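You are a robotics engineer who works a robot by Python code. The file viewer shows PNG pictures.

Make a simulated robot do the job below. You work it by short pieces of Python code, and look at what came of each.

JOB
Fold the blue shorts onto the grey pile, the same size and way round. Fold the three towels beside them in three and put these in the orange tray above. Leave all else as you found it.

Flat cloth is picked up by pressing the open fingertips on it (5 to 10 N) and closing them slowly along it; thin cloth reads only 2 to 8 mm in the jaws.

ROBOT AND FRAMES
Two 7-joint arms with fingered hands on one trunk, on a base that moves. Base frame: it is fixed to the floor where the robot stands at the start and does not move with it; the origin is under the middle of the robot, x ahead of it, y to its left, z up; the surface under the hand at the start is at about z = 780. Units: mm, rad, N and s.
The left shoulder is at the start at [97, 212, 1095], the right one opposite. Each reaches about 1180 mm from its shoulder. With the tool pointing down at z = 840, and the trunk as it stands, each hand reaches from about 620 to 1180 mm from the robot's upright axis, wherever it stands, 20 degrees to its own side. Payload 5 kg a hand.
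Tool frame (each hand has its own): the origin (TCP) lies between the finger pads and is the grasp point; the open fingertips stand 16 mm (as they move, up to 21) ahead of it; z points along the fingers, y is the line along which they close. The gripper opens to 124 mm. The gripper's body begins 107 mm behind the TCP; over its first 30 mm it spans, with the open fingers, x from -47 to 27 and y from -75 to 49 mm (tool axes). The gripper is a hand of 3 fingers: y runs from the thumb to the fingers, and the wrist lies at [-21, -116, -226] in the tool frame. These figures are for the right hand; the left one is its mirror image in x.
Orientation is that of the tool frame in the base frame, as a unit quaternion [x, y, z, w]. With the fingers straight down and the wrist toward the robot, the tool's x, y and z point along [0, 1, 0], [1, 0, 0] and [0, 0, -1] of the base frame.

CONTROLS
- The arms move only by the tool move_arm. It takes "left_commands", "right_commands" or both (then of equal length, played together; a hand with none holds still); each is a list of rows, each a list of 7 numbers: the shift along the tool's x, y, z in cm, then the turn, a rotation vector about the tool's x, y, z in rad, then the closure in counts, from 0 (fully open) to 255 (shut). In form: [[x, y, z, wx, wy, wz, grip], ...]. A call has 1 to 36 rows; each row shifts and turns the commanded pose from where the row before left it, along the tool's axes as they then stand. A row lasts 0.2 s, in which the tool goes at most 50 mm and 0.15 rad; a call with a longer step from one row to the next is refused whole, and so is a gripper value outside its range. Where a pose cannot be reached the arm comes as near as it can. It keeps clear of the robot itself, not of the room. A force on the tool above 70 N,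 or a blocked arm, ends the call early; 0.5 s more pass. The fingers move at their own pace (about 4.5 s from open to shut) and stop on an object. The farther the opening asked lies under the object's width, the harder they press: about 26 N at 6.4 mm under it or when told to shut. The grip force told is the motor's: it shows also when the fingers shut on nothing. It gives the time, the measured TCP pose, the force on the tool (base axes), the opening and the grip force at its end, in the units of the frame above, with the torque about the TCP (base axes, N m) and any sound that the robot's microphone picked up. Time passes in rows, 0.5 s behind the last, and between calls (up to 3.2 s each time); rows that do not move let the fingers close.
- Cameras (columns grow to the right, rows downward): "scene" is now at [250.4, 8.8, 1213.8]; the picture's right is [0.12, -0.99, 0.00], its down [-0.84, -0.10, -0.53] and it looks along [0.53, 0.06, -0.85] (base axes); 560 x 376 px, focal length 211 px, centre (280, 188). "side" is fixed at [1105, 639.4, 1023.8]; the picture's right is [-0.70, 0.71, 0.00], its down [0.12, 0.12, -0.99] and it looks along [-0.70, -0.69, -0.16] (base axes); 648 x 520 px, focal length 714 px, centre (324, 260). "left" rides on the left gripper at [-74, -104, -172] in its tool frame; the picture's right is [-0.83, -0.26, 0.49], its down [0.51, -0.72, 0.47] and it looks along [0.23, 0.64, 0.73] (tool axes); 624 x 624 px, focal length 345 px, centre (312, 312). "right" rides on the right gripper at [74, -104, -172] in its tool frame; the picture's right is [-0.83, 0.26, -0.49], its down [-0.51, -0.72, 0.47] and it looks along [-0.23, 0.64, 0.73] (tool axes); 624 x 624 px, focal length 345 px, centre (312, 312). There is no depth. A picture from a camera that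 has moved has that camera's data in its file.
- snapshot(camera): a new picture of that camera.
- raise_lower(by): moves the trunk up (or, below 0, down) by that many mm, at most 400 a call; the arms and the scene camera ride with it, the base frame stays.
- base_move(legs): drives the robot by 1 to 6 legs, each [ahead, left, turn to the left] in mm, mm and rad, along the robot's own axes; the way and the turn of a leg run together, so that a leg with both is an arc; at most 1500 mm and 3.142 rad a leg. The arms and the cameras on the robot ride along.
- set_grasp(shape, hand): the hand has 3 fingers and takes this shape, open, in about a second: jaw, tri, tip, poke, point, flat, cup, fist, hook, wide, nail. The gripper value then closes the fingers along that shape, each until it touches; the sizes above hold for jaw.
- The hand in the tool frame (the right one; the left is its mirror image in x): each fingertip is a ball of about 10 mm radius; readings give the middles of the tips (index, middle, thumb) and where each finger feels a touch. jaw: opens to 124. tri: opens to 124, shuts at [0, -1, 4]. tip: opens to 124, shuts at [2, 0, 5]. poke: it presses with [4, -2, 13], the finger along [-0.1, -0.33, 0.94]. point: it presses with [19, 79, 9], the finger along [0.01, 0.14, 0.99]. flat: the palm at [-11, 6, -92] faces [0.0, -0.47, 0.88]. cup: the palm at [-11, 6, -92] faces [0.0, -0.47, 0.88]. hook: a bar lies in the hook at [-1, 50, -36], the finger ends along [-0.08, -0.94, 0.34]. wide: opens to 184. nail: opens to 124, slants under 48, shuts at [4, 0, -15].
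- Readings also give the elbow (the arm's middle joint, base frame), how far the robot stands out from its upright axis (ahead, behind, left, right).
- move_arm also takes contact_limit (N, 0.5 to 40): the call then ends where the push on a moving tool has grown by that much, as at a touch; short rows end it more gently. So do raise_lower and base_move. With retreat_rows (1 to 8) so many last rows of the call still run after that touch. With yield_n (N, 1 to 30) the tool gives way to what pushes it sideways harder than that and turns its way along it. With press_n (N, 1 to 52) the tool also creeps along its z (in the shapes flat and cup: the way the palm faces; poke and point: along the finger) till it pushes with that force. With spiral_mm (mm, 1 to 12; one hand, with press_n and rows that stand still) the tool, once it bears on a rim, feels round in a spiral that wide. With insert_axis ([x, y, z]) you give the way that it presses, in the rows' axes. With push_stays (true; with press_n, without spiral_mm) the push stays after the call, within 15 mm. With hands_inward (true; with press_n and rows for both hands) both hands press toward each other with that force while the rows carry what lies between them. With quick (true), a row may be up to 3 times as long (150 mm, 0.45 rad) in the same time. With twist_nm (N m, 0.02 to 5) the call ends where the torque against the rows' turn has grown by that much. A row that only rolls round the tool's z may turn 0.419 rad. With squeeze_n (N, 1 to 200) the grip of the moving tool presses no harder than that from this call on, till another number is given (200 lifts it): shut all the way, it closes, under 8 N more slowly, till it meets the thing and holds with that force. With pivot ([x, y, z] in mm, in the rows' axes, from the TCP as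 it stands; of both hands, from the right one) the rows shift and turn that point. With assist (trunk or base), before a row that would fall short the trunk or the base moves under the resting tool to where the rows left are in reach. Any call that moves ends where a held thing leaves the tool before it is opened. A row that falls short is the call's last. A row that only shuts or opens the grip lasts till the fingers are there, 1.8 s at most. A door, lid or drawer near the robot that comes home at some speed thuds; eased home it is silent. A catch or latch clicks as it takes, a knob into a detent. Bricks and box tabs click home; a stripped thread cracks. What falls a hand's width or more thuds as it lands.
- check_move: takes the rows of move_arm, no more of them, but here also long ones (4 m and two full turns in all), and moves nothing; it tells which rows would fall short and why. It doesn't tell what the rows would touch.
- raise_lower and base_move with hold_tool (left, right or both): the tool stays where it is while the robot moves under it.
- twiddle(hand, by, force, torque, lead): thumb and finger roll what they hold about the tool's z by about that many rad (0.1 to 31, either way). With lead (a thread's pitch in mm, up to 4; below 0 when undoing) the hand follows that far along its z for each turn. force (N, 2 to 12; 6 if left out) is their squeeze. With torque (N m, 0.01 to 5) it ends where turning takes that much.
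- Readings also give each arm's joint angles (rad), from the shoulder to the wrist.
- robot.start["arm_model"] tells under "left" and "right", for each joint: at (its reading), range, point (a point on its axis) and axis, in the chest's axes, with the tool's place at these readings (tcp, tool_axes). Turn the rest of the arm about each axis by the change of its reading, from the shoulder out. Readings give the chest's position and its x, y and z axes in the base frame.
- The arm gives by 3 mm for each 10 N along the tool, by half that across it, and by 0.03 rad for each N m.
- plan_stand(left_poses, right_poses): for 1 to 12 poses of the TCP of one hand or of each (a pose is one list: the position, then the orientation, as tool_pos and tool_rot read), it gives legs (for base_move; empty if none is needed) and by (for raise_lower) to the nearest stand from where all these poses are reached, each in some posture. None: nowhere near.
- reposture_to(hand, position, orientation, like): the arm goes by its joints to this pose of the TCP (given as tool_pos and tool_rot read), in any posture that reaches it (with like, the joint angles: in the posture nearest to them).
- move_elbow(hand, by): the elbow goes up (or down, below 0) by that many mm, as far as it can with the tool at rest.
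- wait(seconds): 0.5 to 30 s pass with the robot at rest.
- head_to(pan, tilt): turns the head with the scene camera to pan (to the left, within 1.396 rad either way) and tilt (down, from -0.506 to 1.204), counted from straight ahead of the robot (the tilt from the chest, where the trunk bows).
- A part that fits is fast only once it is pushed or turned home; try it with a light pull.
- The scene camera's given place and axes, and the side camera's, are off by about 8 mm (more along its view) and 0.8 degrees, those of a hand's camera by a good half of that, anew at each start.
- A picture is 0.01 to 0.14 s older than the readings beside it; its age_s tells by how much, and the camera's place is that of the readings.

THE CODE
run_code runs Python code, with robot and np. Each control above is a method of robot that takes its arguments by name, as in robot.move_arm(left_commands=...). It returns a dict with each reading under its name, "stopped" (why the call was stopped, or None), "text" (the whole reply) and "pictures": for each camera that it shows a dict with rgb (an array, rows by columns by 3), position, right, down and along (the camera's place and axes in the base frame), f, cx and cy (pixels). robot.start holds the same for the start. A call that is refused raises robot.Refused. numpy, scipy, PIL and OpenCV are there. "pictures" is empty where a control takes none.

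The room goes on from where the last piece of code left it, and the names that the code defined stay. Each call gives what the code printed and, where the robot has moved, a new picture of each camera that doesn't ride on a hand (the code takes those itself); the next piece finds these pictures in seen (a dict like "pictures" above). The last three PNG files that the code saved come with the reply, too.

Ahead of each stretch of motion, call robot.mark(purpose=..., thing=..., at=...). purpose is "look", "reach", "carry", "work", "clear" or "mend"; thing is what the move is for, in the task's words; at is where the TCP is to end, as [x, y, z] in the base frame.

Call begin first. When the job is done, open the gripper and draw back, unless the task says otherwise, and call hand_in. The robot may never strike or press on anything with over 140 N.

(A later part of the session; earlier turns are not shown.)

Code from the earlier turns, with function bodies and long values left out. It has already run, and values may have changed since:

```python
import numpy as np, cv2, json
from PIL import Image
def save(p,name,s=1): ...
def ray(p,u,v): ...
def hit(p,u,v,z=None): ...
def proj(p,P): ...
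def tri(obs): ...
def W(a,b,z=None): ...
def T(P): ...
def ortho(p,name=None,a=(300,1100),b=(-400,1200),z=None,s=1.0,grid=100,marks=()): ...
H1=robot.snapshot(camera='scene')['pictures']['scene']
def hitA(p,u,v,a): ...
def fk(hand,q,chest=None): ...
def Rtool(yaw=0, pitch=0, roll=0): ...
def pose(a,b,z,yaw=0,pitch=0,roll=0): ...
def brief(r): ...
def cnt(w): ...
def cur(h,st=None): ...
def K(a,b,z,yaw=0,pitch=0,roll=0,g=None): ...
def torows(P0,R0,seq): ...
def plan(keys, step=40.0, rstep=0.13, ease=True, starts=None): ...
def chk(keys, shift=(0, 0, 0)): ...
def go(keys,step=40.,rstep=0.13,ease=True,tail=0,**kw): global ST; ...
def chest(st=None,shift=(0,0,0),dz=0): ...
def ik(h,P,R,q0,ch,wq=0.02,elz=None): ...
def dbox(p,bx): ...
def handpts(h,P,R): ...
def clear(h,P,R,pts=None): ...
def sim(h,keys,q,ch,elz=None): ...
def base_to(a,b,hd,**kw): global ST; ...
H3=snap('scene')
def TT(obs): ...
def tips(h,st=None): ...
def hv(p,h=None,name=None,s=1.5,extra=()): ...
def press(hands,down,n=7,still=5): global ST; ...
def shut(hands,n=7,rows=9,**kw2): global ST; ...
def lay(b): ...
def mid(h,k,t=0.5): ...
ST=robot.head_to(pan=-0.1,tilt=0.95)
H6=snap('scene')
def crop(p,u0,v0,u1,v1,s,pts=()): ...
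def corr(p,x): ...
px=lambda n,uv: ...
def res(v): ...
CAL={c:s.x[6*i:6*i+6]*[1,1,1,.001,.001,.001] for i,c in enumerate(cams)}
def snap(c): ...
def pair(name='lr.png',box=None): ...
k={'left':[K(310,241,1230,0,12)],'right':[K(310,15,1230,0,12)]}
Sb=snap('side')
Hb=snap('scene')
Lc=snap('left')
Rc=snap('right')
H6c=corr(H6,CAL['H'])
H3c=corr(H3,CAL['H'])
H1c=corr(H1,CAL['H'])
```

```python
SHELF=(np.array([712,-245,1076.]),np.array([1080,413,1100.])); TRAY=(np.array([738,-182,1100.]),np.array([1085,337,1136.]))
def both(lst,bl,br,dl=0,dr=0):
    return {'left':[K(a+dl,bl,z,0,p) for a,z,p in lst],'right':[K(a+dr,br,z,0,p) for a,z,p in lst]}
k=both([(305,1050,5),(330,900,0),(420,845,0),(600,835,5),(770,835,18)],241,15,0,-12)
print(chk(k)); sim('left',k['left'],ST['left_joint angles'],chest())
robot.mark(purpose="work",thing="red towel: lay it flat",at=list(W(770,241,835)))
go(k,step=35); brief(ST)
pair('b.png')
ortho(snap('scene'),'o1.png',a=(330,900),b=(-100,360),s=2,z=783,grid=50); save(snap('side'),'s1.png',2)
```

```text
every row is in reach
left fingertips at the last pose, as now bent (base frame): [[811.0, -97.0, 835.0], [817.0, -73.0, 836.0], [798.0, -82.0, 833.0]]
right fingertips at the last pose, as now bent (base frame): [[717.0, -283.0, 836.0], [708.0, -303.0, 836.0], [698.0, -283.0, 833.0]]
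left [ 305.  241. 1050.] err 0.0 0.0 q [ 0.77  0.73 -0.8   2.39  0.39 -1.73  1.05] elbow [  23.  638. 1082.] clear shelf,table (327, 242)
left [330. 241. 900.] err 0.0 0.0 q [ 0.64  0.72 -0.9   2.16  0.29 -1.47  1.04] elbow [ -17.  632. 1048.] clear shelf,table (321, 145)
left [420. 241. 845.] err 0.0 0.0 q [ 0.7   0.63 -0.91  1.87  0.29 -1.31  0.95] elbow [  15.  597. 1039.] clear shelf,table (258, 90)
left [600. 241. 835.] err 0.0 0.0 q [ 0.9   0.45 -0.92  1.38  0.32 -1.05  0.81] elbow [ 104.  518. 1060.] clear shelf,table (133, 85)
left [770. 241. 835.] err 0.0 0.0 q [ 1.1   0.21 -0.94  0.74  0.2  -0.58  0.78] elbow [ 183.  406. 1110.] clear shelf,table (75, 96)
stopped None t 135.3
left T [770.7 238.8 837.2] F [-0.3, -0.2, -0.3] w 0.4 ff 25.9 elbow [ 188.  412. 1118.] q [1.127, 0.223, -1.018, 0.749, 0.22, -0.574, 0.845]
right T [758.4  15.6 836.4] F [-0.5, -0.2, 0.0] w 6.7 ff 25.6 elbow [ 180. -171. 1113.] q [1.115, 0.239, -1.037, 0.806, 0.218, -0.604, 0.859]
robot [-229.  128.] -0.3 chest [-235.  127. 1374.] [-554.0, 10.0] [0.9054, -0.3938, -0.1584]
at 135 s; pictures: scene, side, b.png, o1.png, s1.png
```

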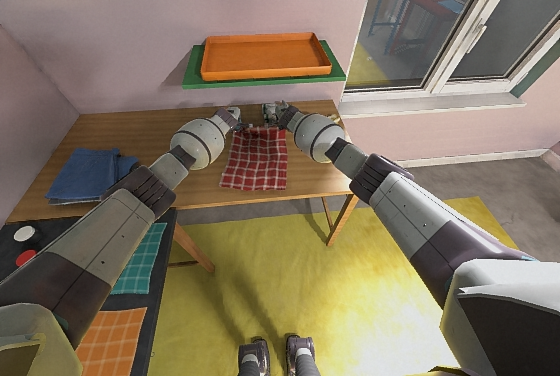

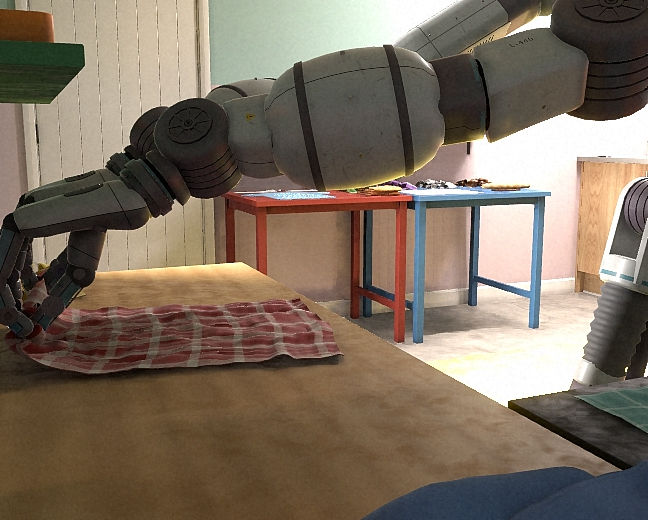

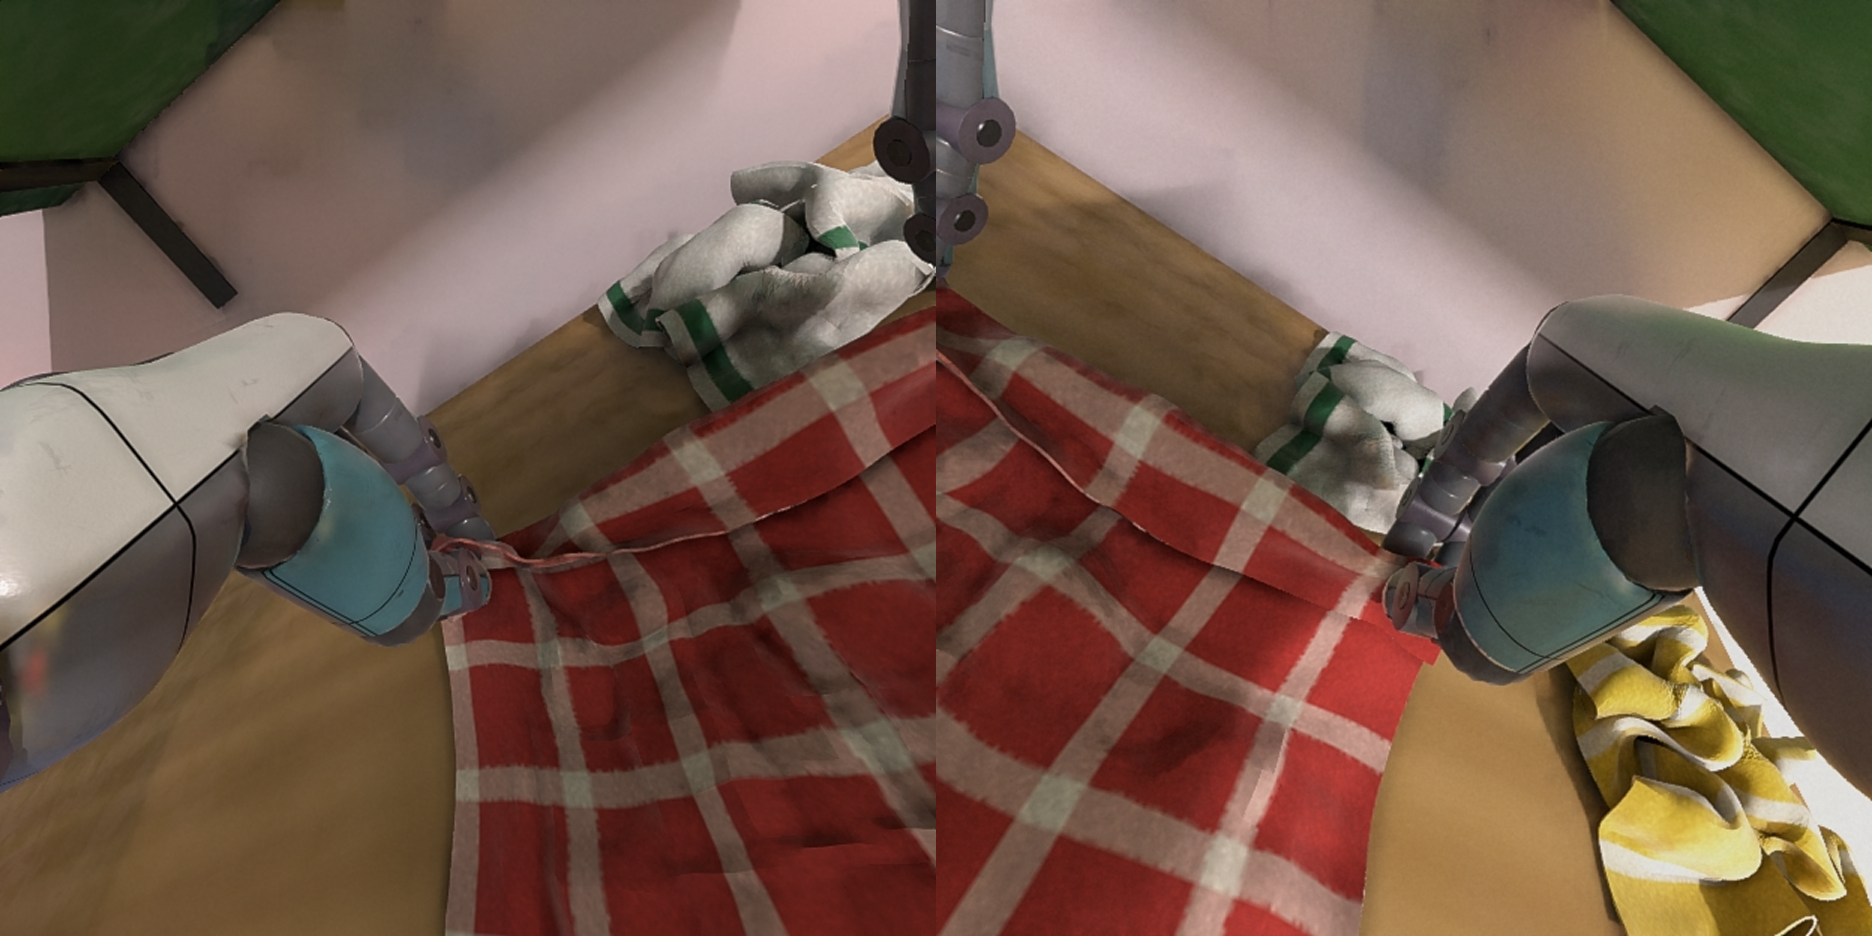

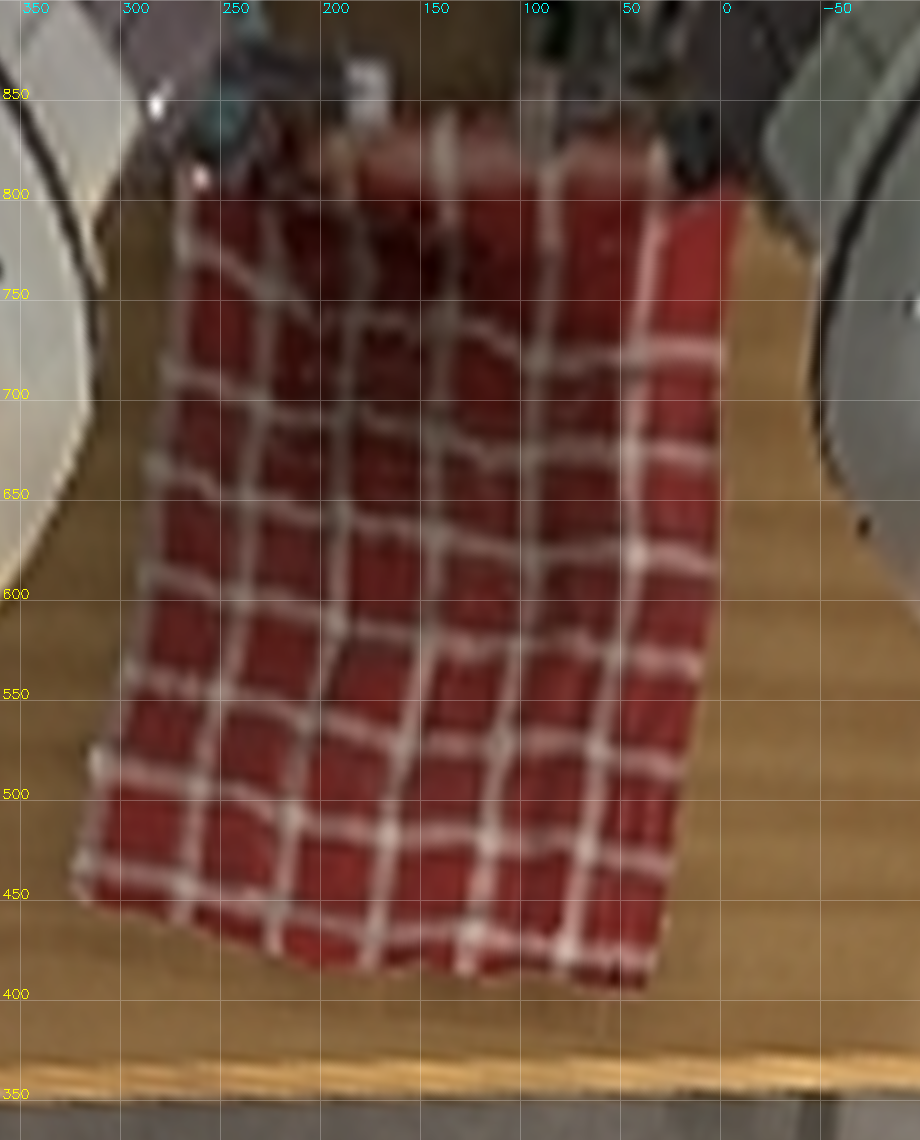

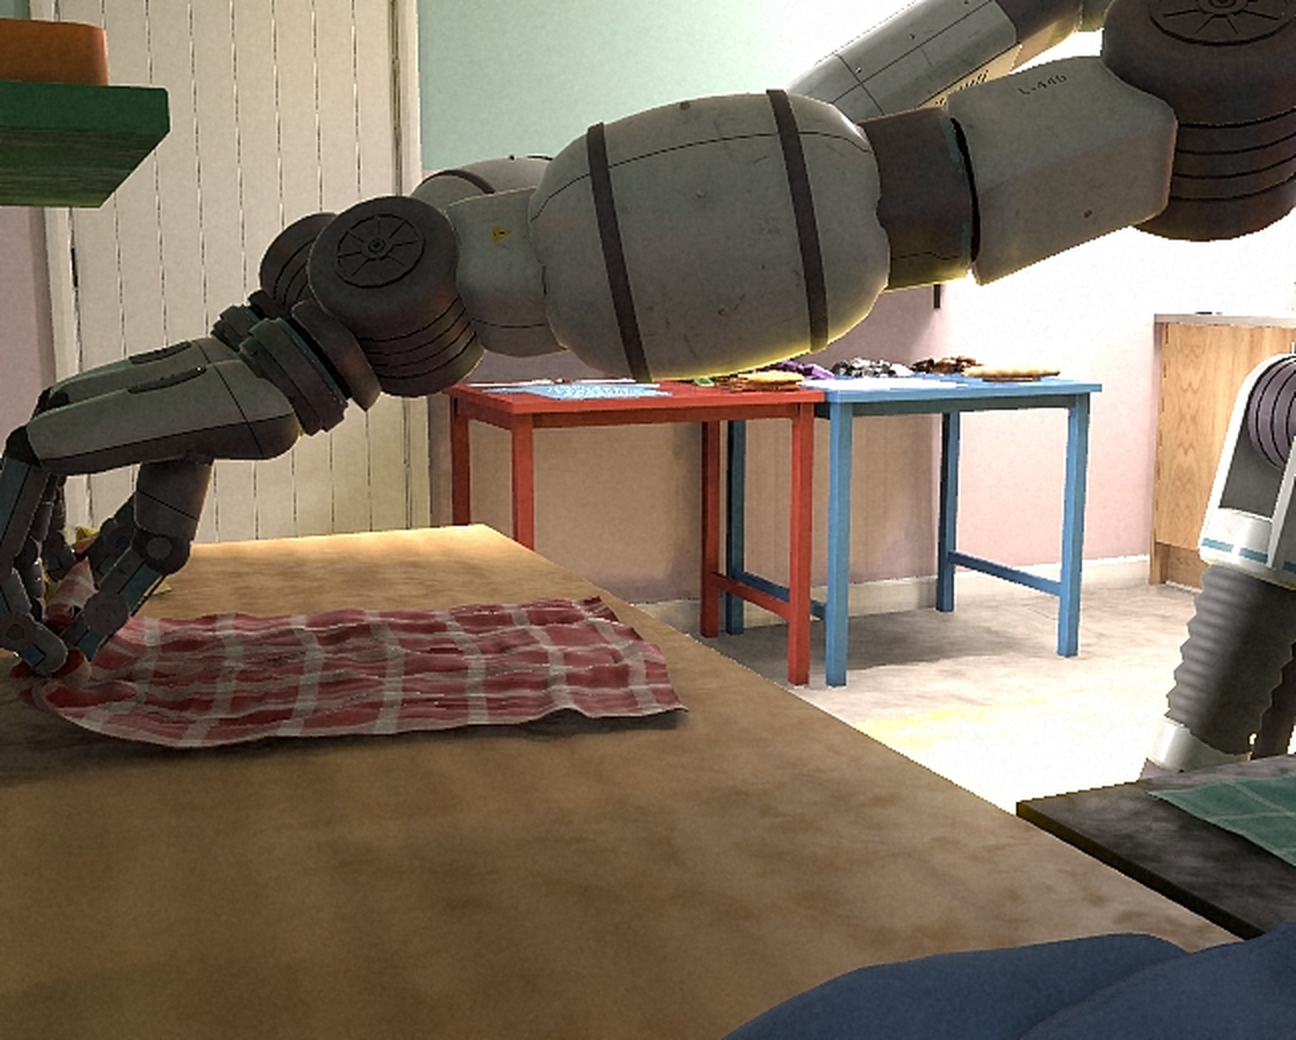

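```python
Sd=snap('side');Hd=snap('scene');Ld=snap('left');Rd=snap('right')
print('left edge side',[T(hit(Sd,u/2,v/2,783)).round(0)[:2] for u,v in [(195,745),(295,737),(390,728),(478,723),(560,710),(620,712),(672,710),(688,710)]])
print('left edge Lcam',[T(hit(Ld,u/1.5,v/1.5,z)).round(0) for u,v,z in [(447,657,800),(455,785,786)]])
print('right edge Rcam',[T(hit(Rd,(u-936)/1.5,v/1.5,z)).round(0) for u,v,z in [(1387,760,790),(1365,912,784)]])
print('near R',TT([(Sd,600/2,597/2),(Hd,286.5,189)]),'near L',TT([(Sd,688/2,710/2),(Hd,219.5,186)]))
Image.fromarray(np.hstack([ortho(Ld,None,a=(580,860),b=(-40,320),s=2.5,z=785,grid=50),ortho(Rd,None,a=(580,860),b=(-40,320),s=2.5,z=785,grid=50)])).save('o2.png')
Image.fromarray(crop(Hd,205,110,305,200,10)).save('c.png')
Image.fromarray(crop(Sd,0,280,360,390,5)).save('s1.png')
```

```text
left edge side [array([712., 276.]), array([662., 283.]), array([612., 287.]), array([566., 297.]), array([517., 292.]), array([488., 309.]), array([459., 317.]), array([451., 320.])]
left edge Lcam [array([763., 270., 800.]), array([715., 280., 786.])]
right edge Rcam [array([711.,  -5., 790.]), array([667.,  -8., 784.])]
near R (array([401.,  31., 785.]), [[np.float64(-1.8), np.float64(-1.2)], [np.float64(-0.2), np.float64(0.7)]]) near L (array([451., 320., 783.]), [[np.float64(0.1), np.float64(0.1)], [np.float64(0.0), np.float64(-0.0)]])
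at 135 s; pictures: o2.png, c.png, s1.png
```

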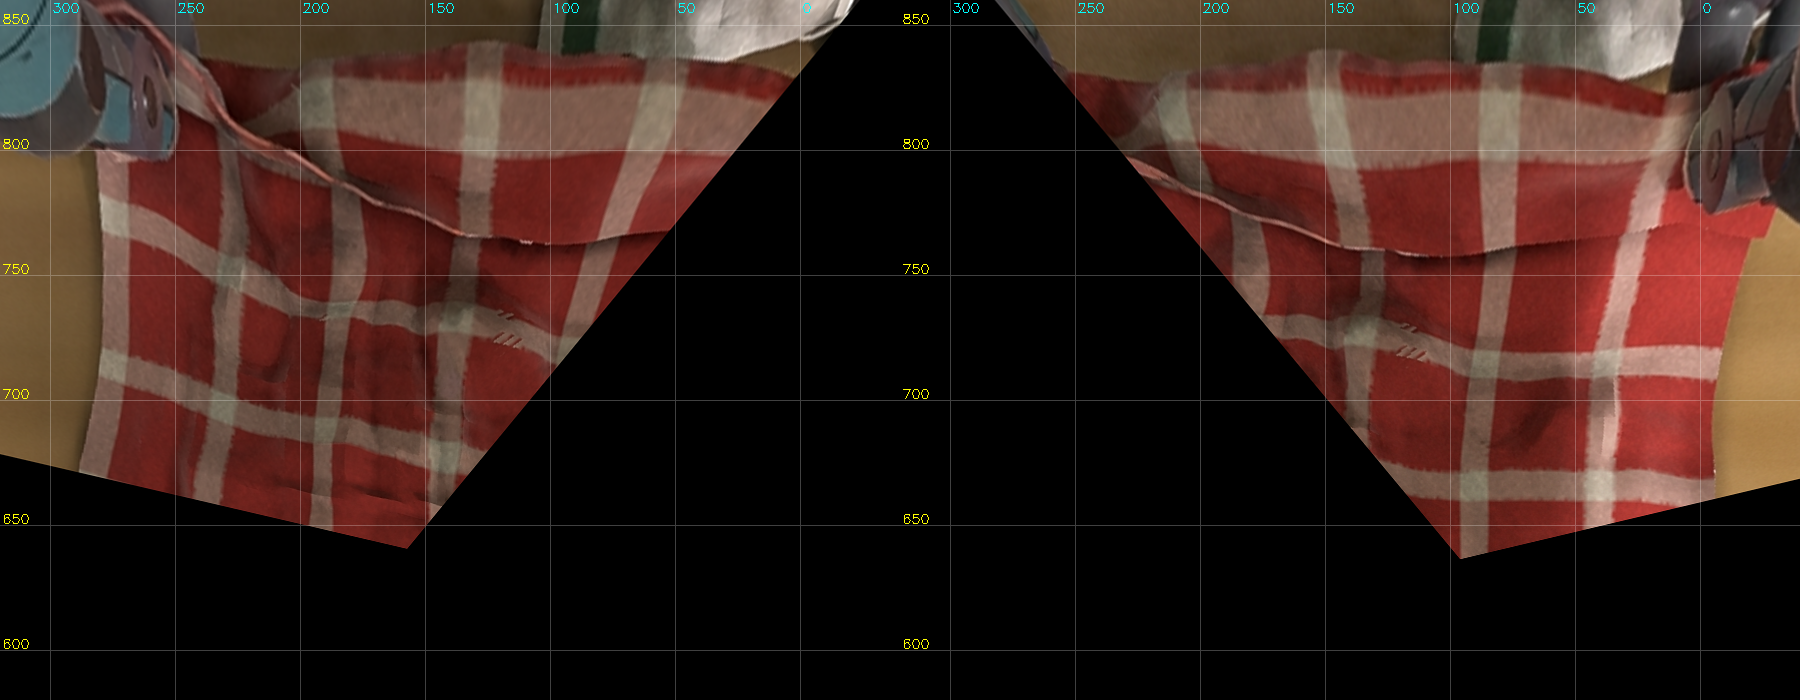

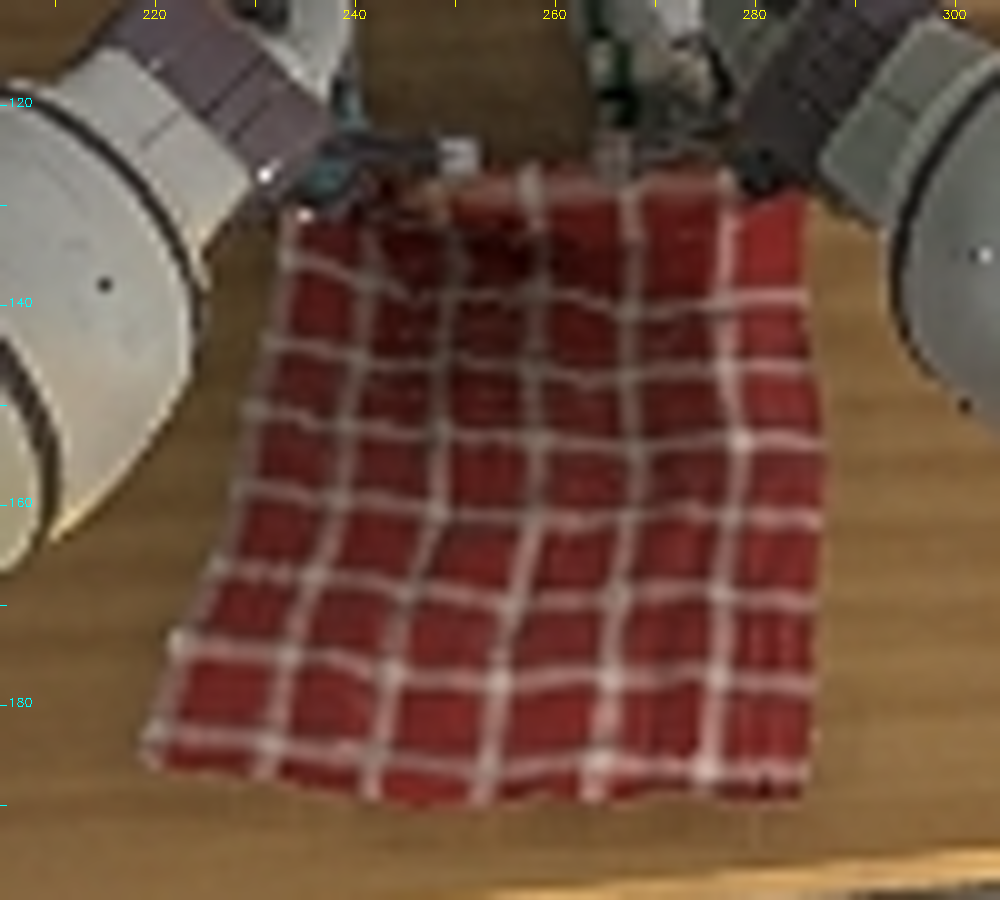

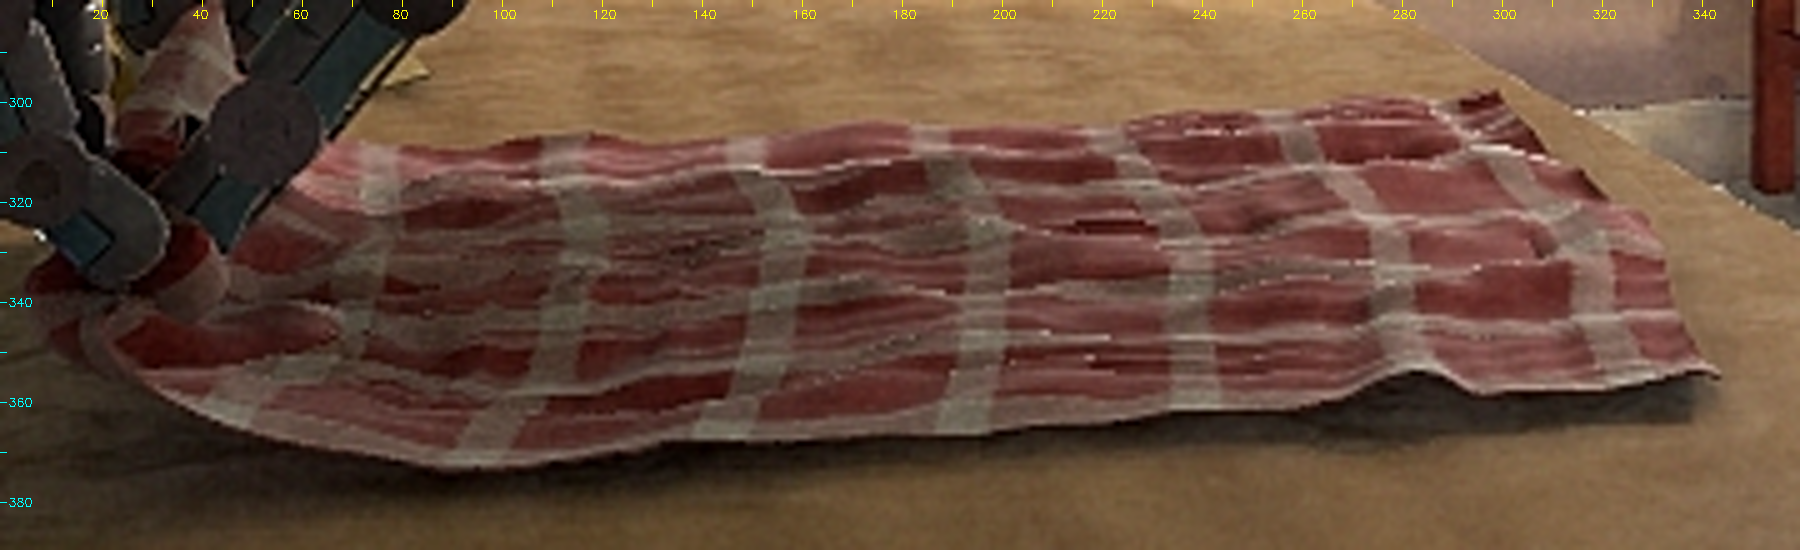

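```python
robot.mark(purpose="work",thing="red towel: fold the far third over",at=list(W(613,264,803)))
k={'left':[K(740,245,875,-3,18),K(665,256,855,-6,18),K(618,263,806,-8,15)],'right':[K(705,19,868,-3,18),K(640,28,848,-6,18),K(592,35,806,-8,15)]}
go(k,step=22); brief(ST)
def look(a=(370,800),b=(-40,360),z=786,s=2.2,cams=('left','right')):
    ims=[ortho(snap(c),None,a=a,b=b,s=s,z=z,grid=50) for c in cams]; Image.fromarray(np.hstack(ims)).save('o2.png')
look(cams=('scene','left'))
pair('b.png')
Image.fromarray(crop(snap('side'),0,260,380,400,4)).save('s1.png')
```

```text
stopped None t 138.3
left T [618.6 263.6 806.6] F [0.1, -0.2, -0.5] w 0.4 ff 26.2 elbow [  94.  556. 1073.] q [0.918, 0.539, -1.056, 1.339, 0.265, -0.71, 0.855]
right T [592.6  36.1 806.1] F [0.0, 0.1, 0.2] w 6.7 ff 25.9 elbow [  87. -252. 1038.] q [0.859, 0.415, -1.021, 1.403, -0.021, -1.03, 1.171]
robot [-229.  128.] -0.3 chest [-234.  127. 1374.] [-554.0, 10.0] [0.9054, -0.3938, -0.1586]
at 139 s; pictures: scene, side, o2.png, b.png, s1.png
```

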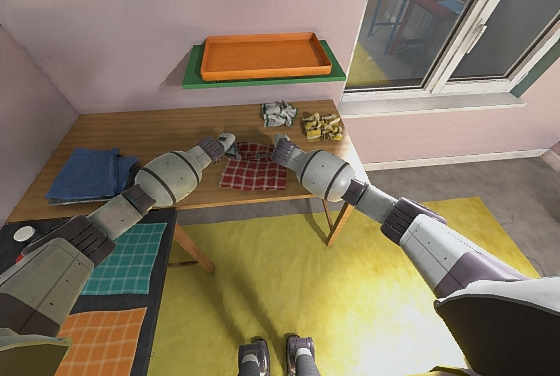

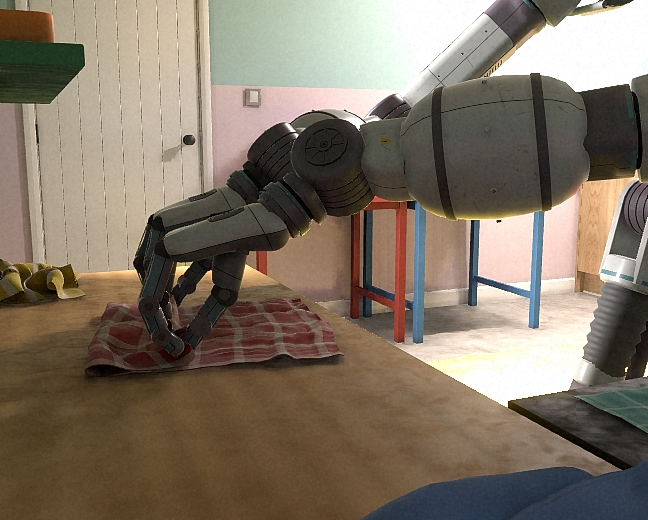

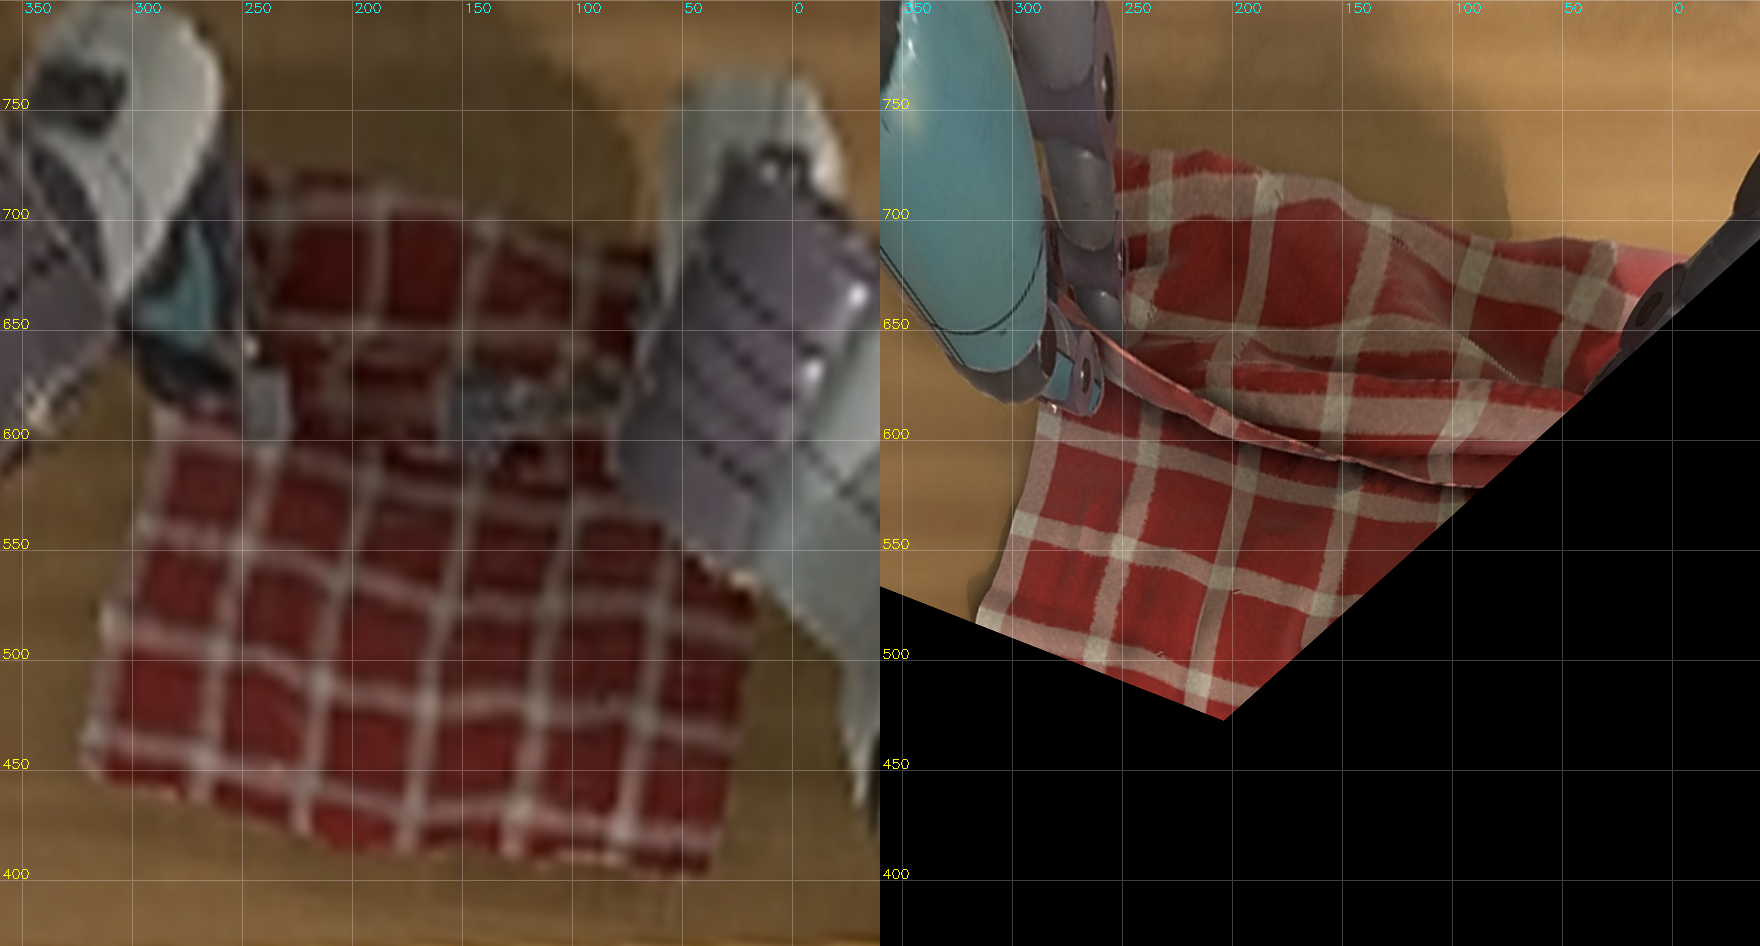

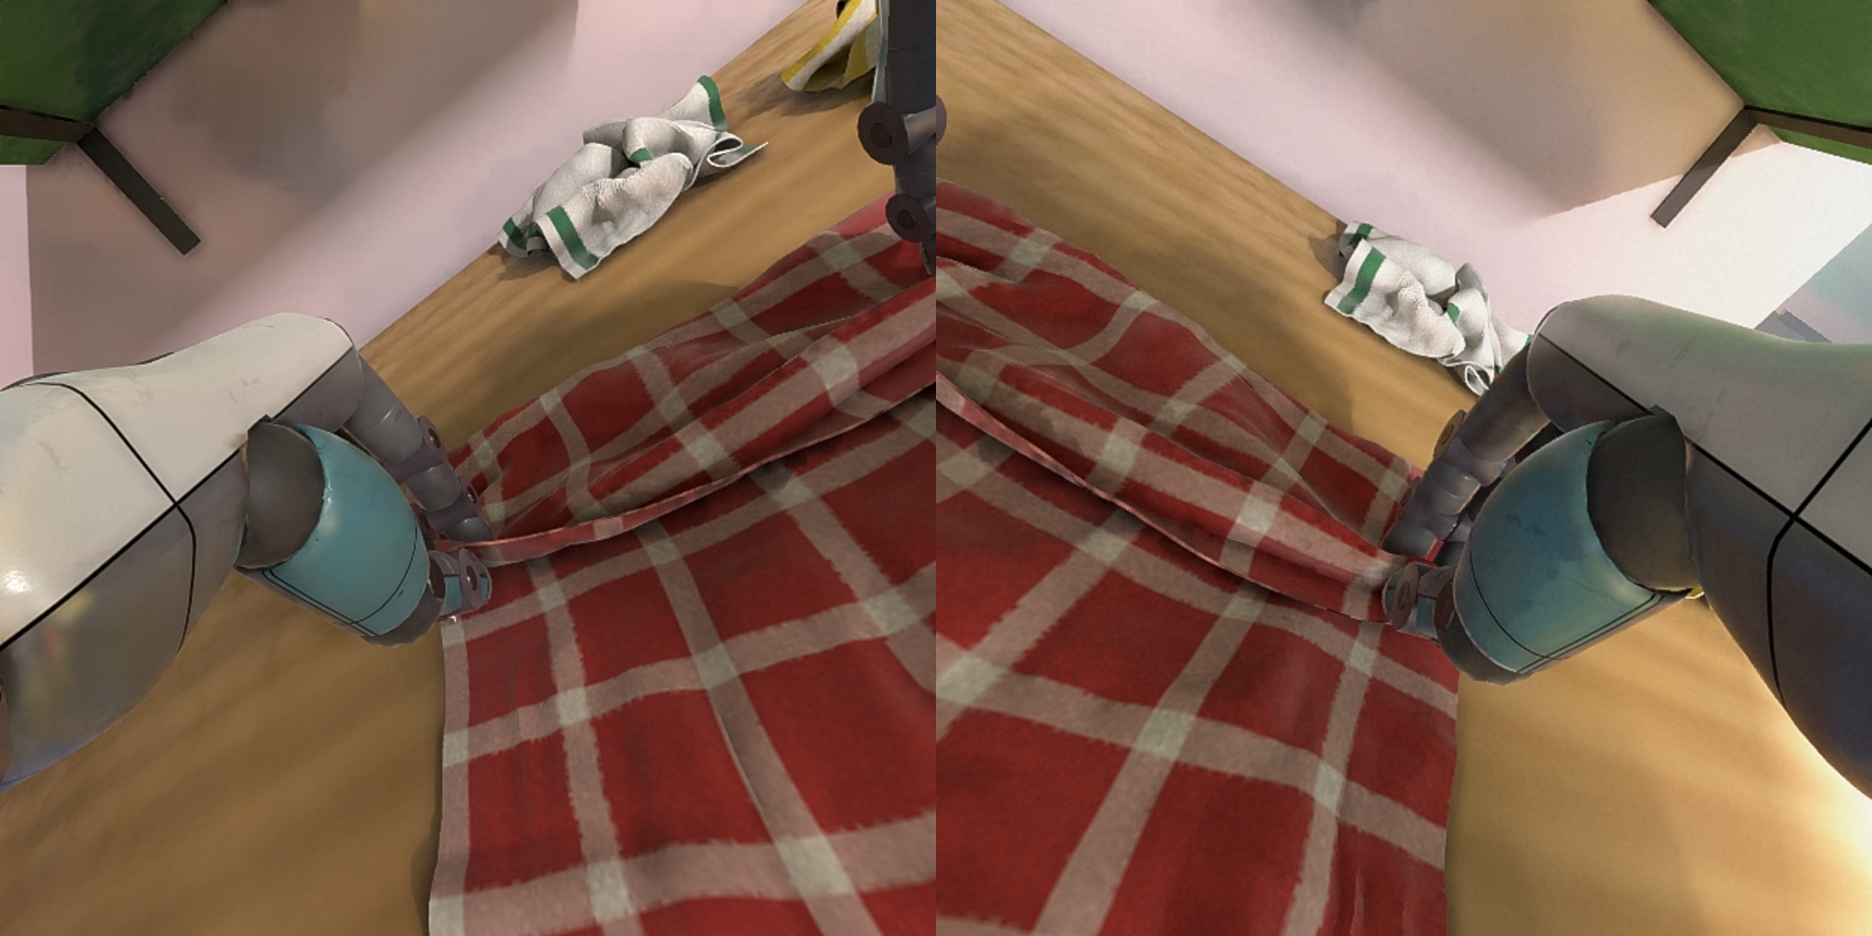

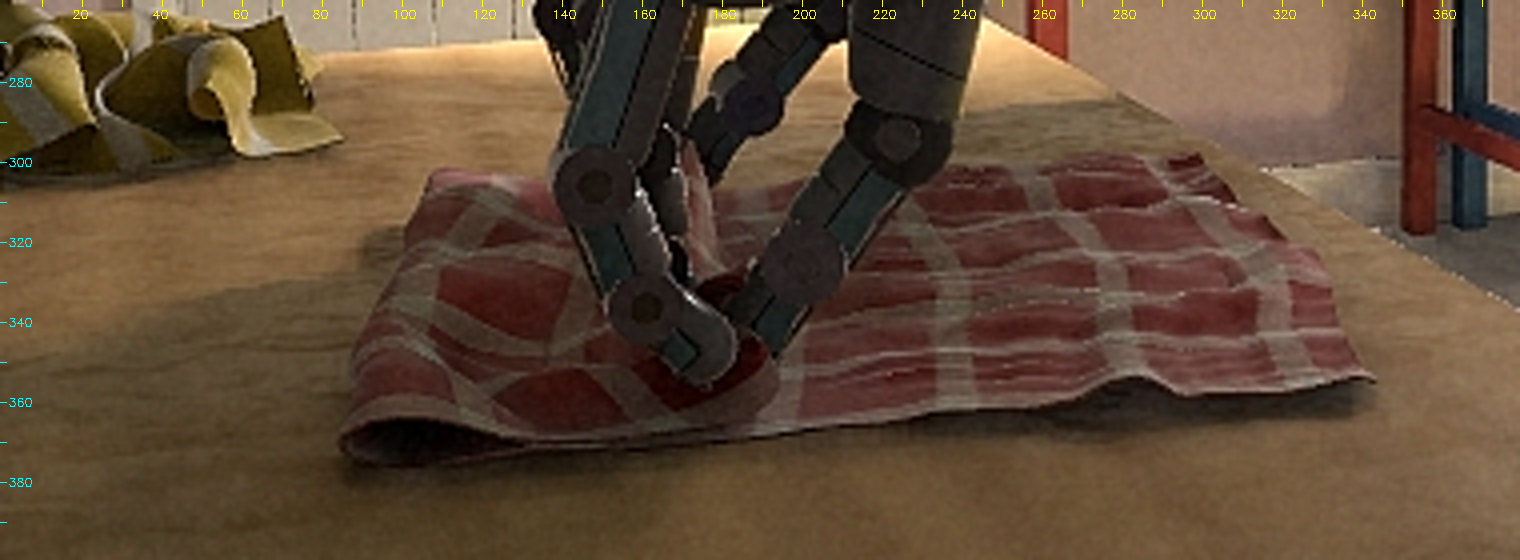

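```python
go({'left':[K(598,266,806,-8,12)],'right':[K(580,36,806,-8,12)]},step=10,ease=False)
robot.mark(purpose="clear",thing="red towel, far third",at=list(W(580,268,850)))
g=cnt(40)
go({'left':[K(594,267,808,-8,8,g=cnt(20)),K(588,268,812,-8,5,g=g)],'right':[K(574,37,808,-8,8,g=cnt(20)),K(566,38,812,-8,5,g=g)]},step=4,ease=False,tail=2)
robot.mark(purpose="reach",thing="red towel, near corners",at=list(W(476,292,796)))
g=cnt(30)
go({'left':[K(580,269,855,-8,3),K(480,291,870,-10,0,g=g)],'right':[K(555,39,855,-8,3),K(432,53,870,-6,0,g=g)]},step=28); brief(ST)
look(a=(370,760),s=2.2)
ortho(snap('scene'),'o1.png',a=(330,900),b=(-100,360),s=2,z=786,grid=50)
Image.fromarray(crop(snap('side'),0,260,380,400,4)).save('s1.png')
```

```text
stopped None t 143.6
left T [479.7 291.  871.1] F [0.1, -0.1, 0.3] w 30.0 ff 0.0 elbow [  59.  645. 1122.] q [0.941, 0.764, -1.087, 1.754, 0.571, -1.077, 0.799]
right T [432.3  52.9 870. ] F [0.4, -0.6, -0.1] w 32.9 ff 0.2 elbow [  55. -314. 1047.] q [0.812, 0.557, -1.004, 1.852, 0.269, -1.429, 1.1]
robot [-229.  128.] -0.3 chest [-234.  127. 1374.] [-554.0, 10.0] [0.9054, -0.3938, -0.1584]
at 144 s; pictures: scene, side, o2.png, o1.png, s1.png
```

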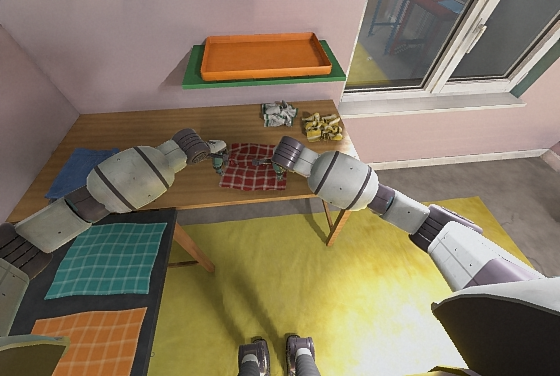

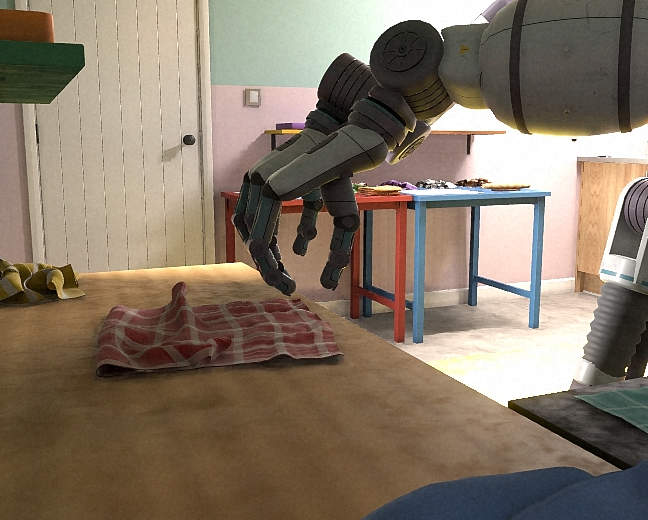

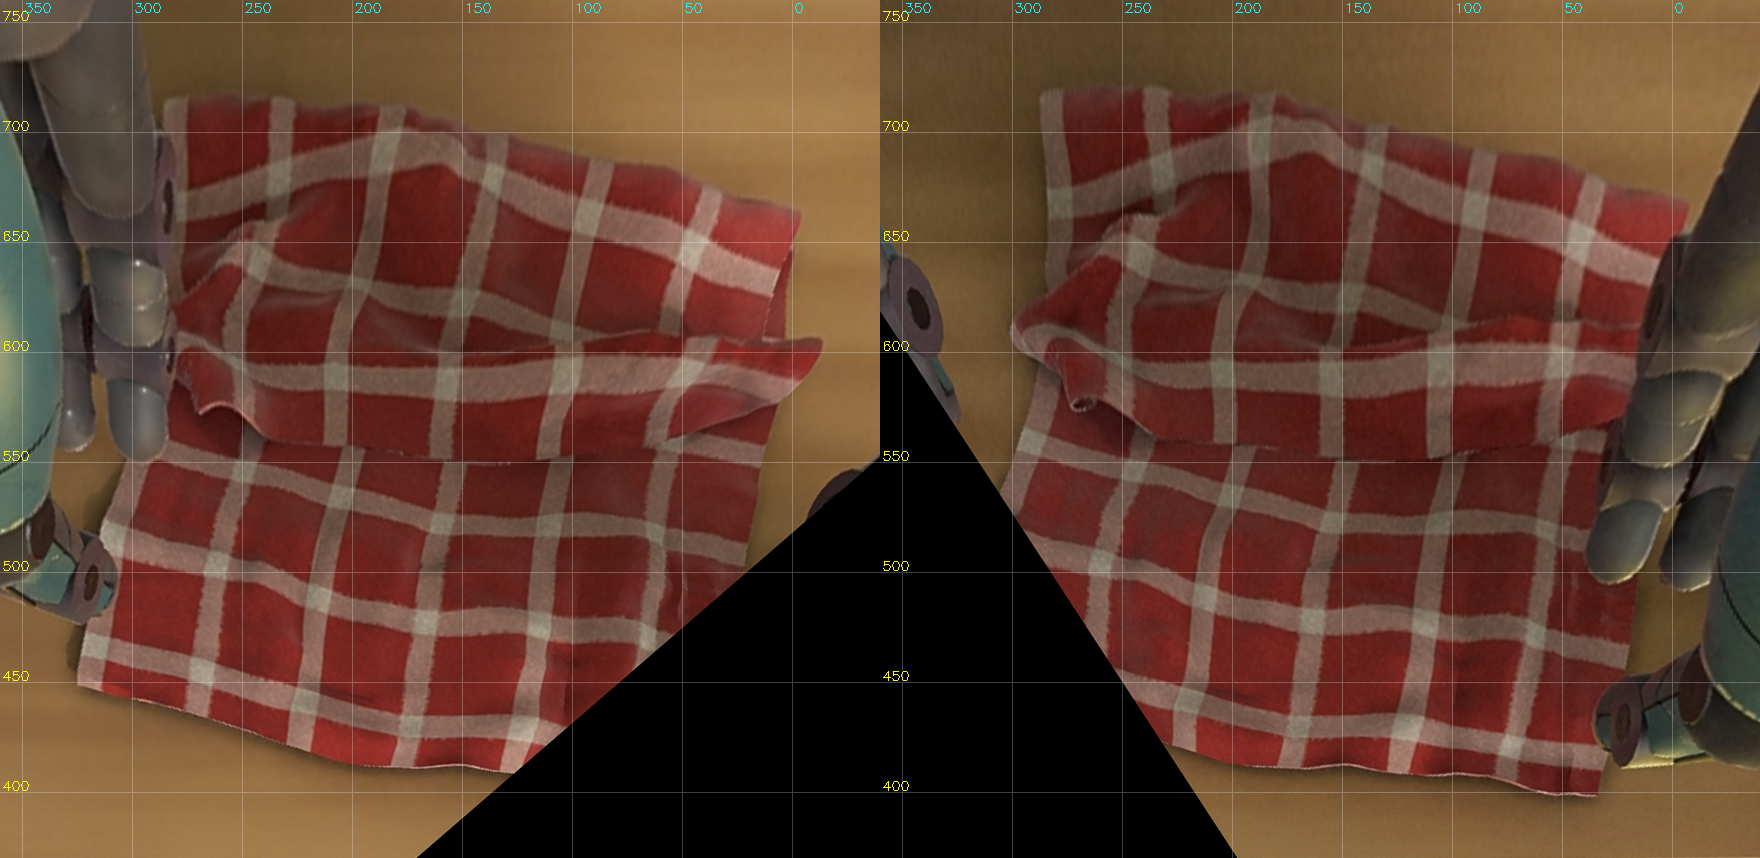

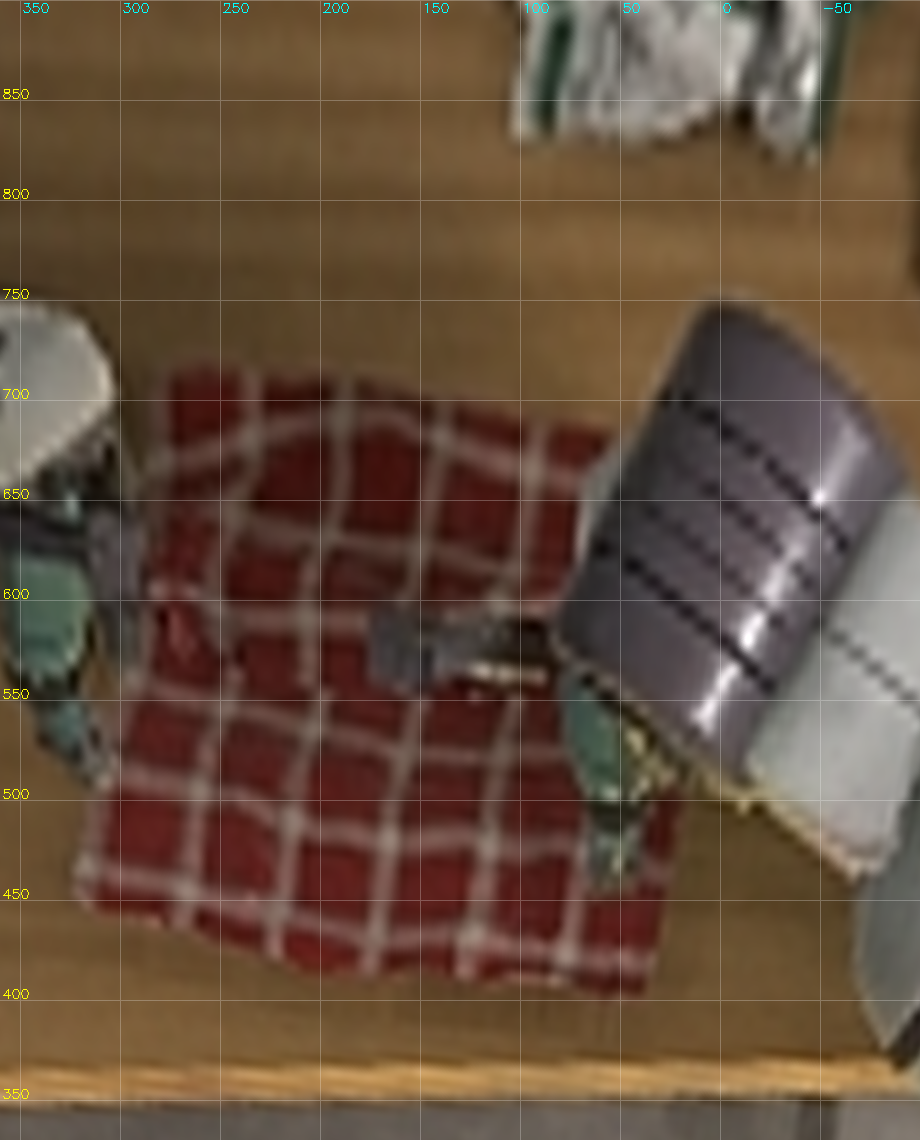

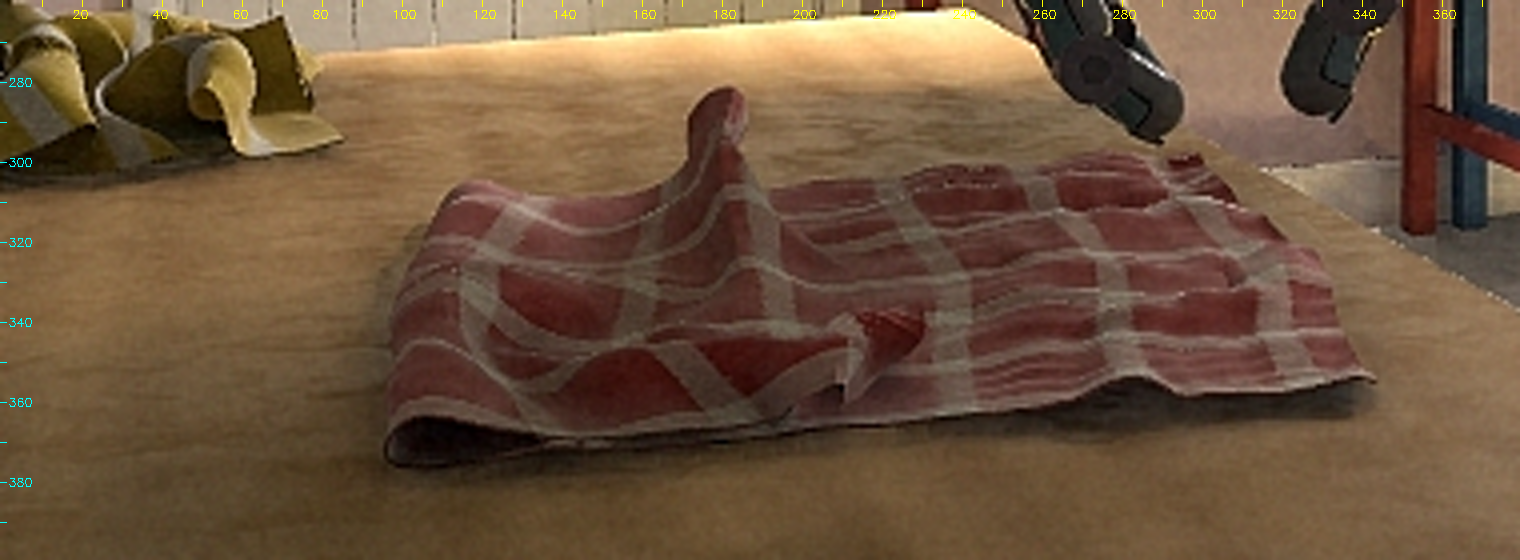

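```python
Le=snap('left');Re=snap('right');Se=snap('side')
Image.fromarray(np.hstack([crop(Le,280,230,440,390,5),crop(Re,40,90,200,250,5)])).save('c.png')
Image.fromarray(np.hstack([crop(Le,440,130,600,290,5),crop(Re,200,210,360,370,5)])).save('c2.png')
```

```text
at 144 s; pictures: c.png, c2.png
```

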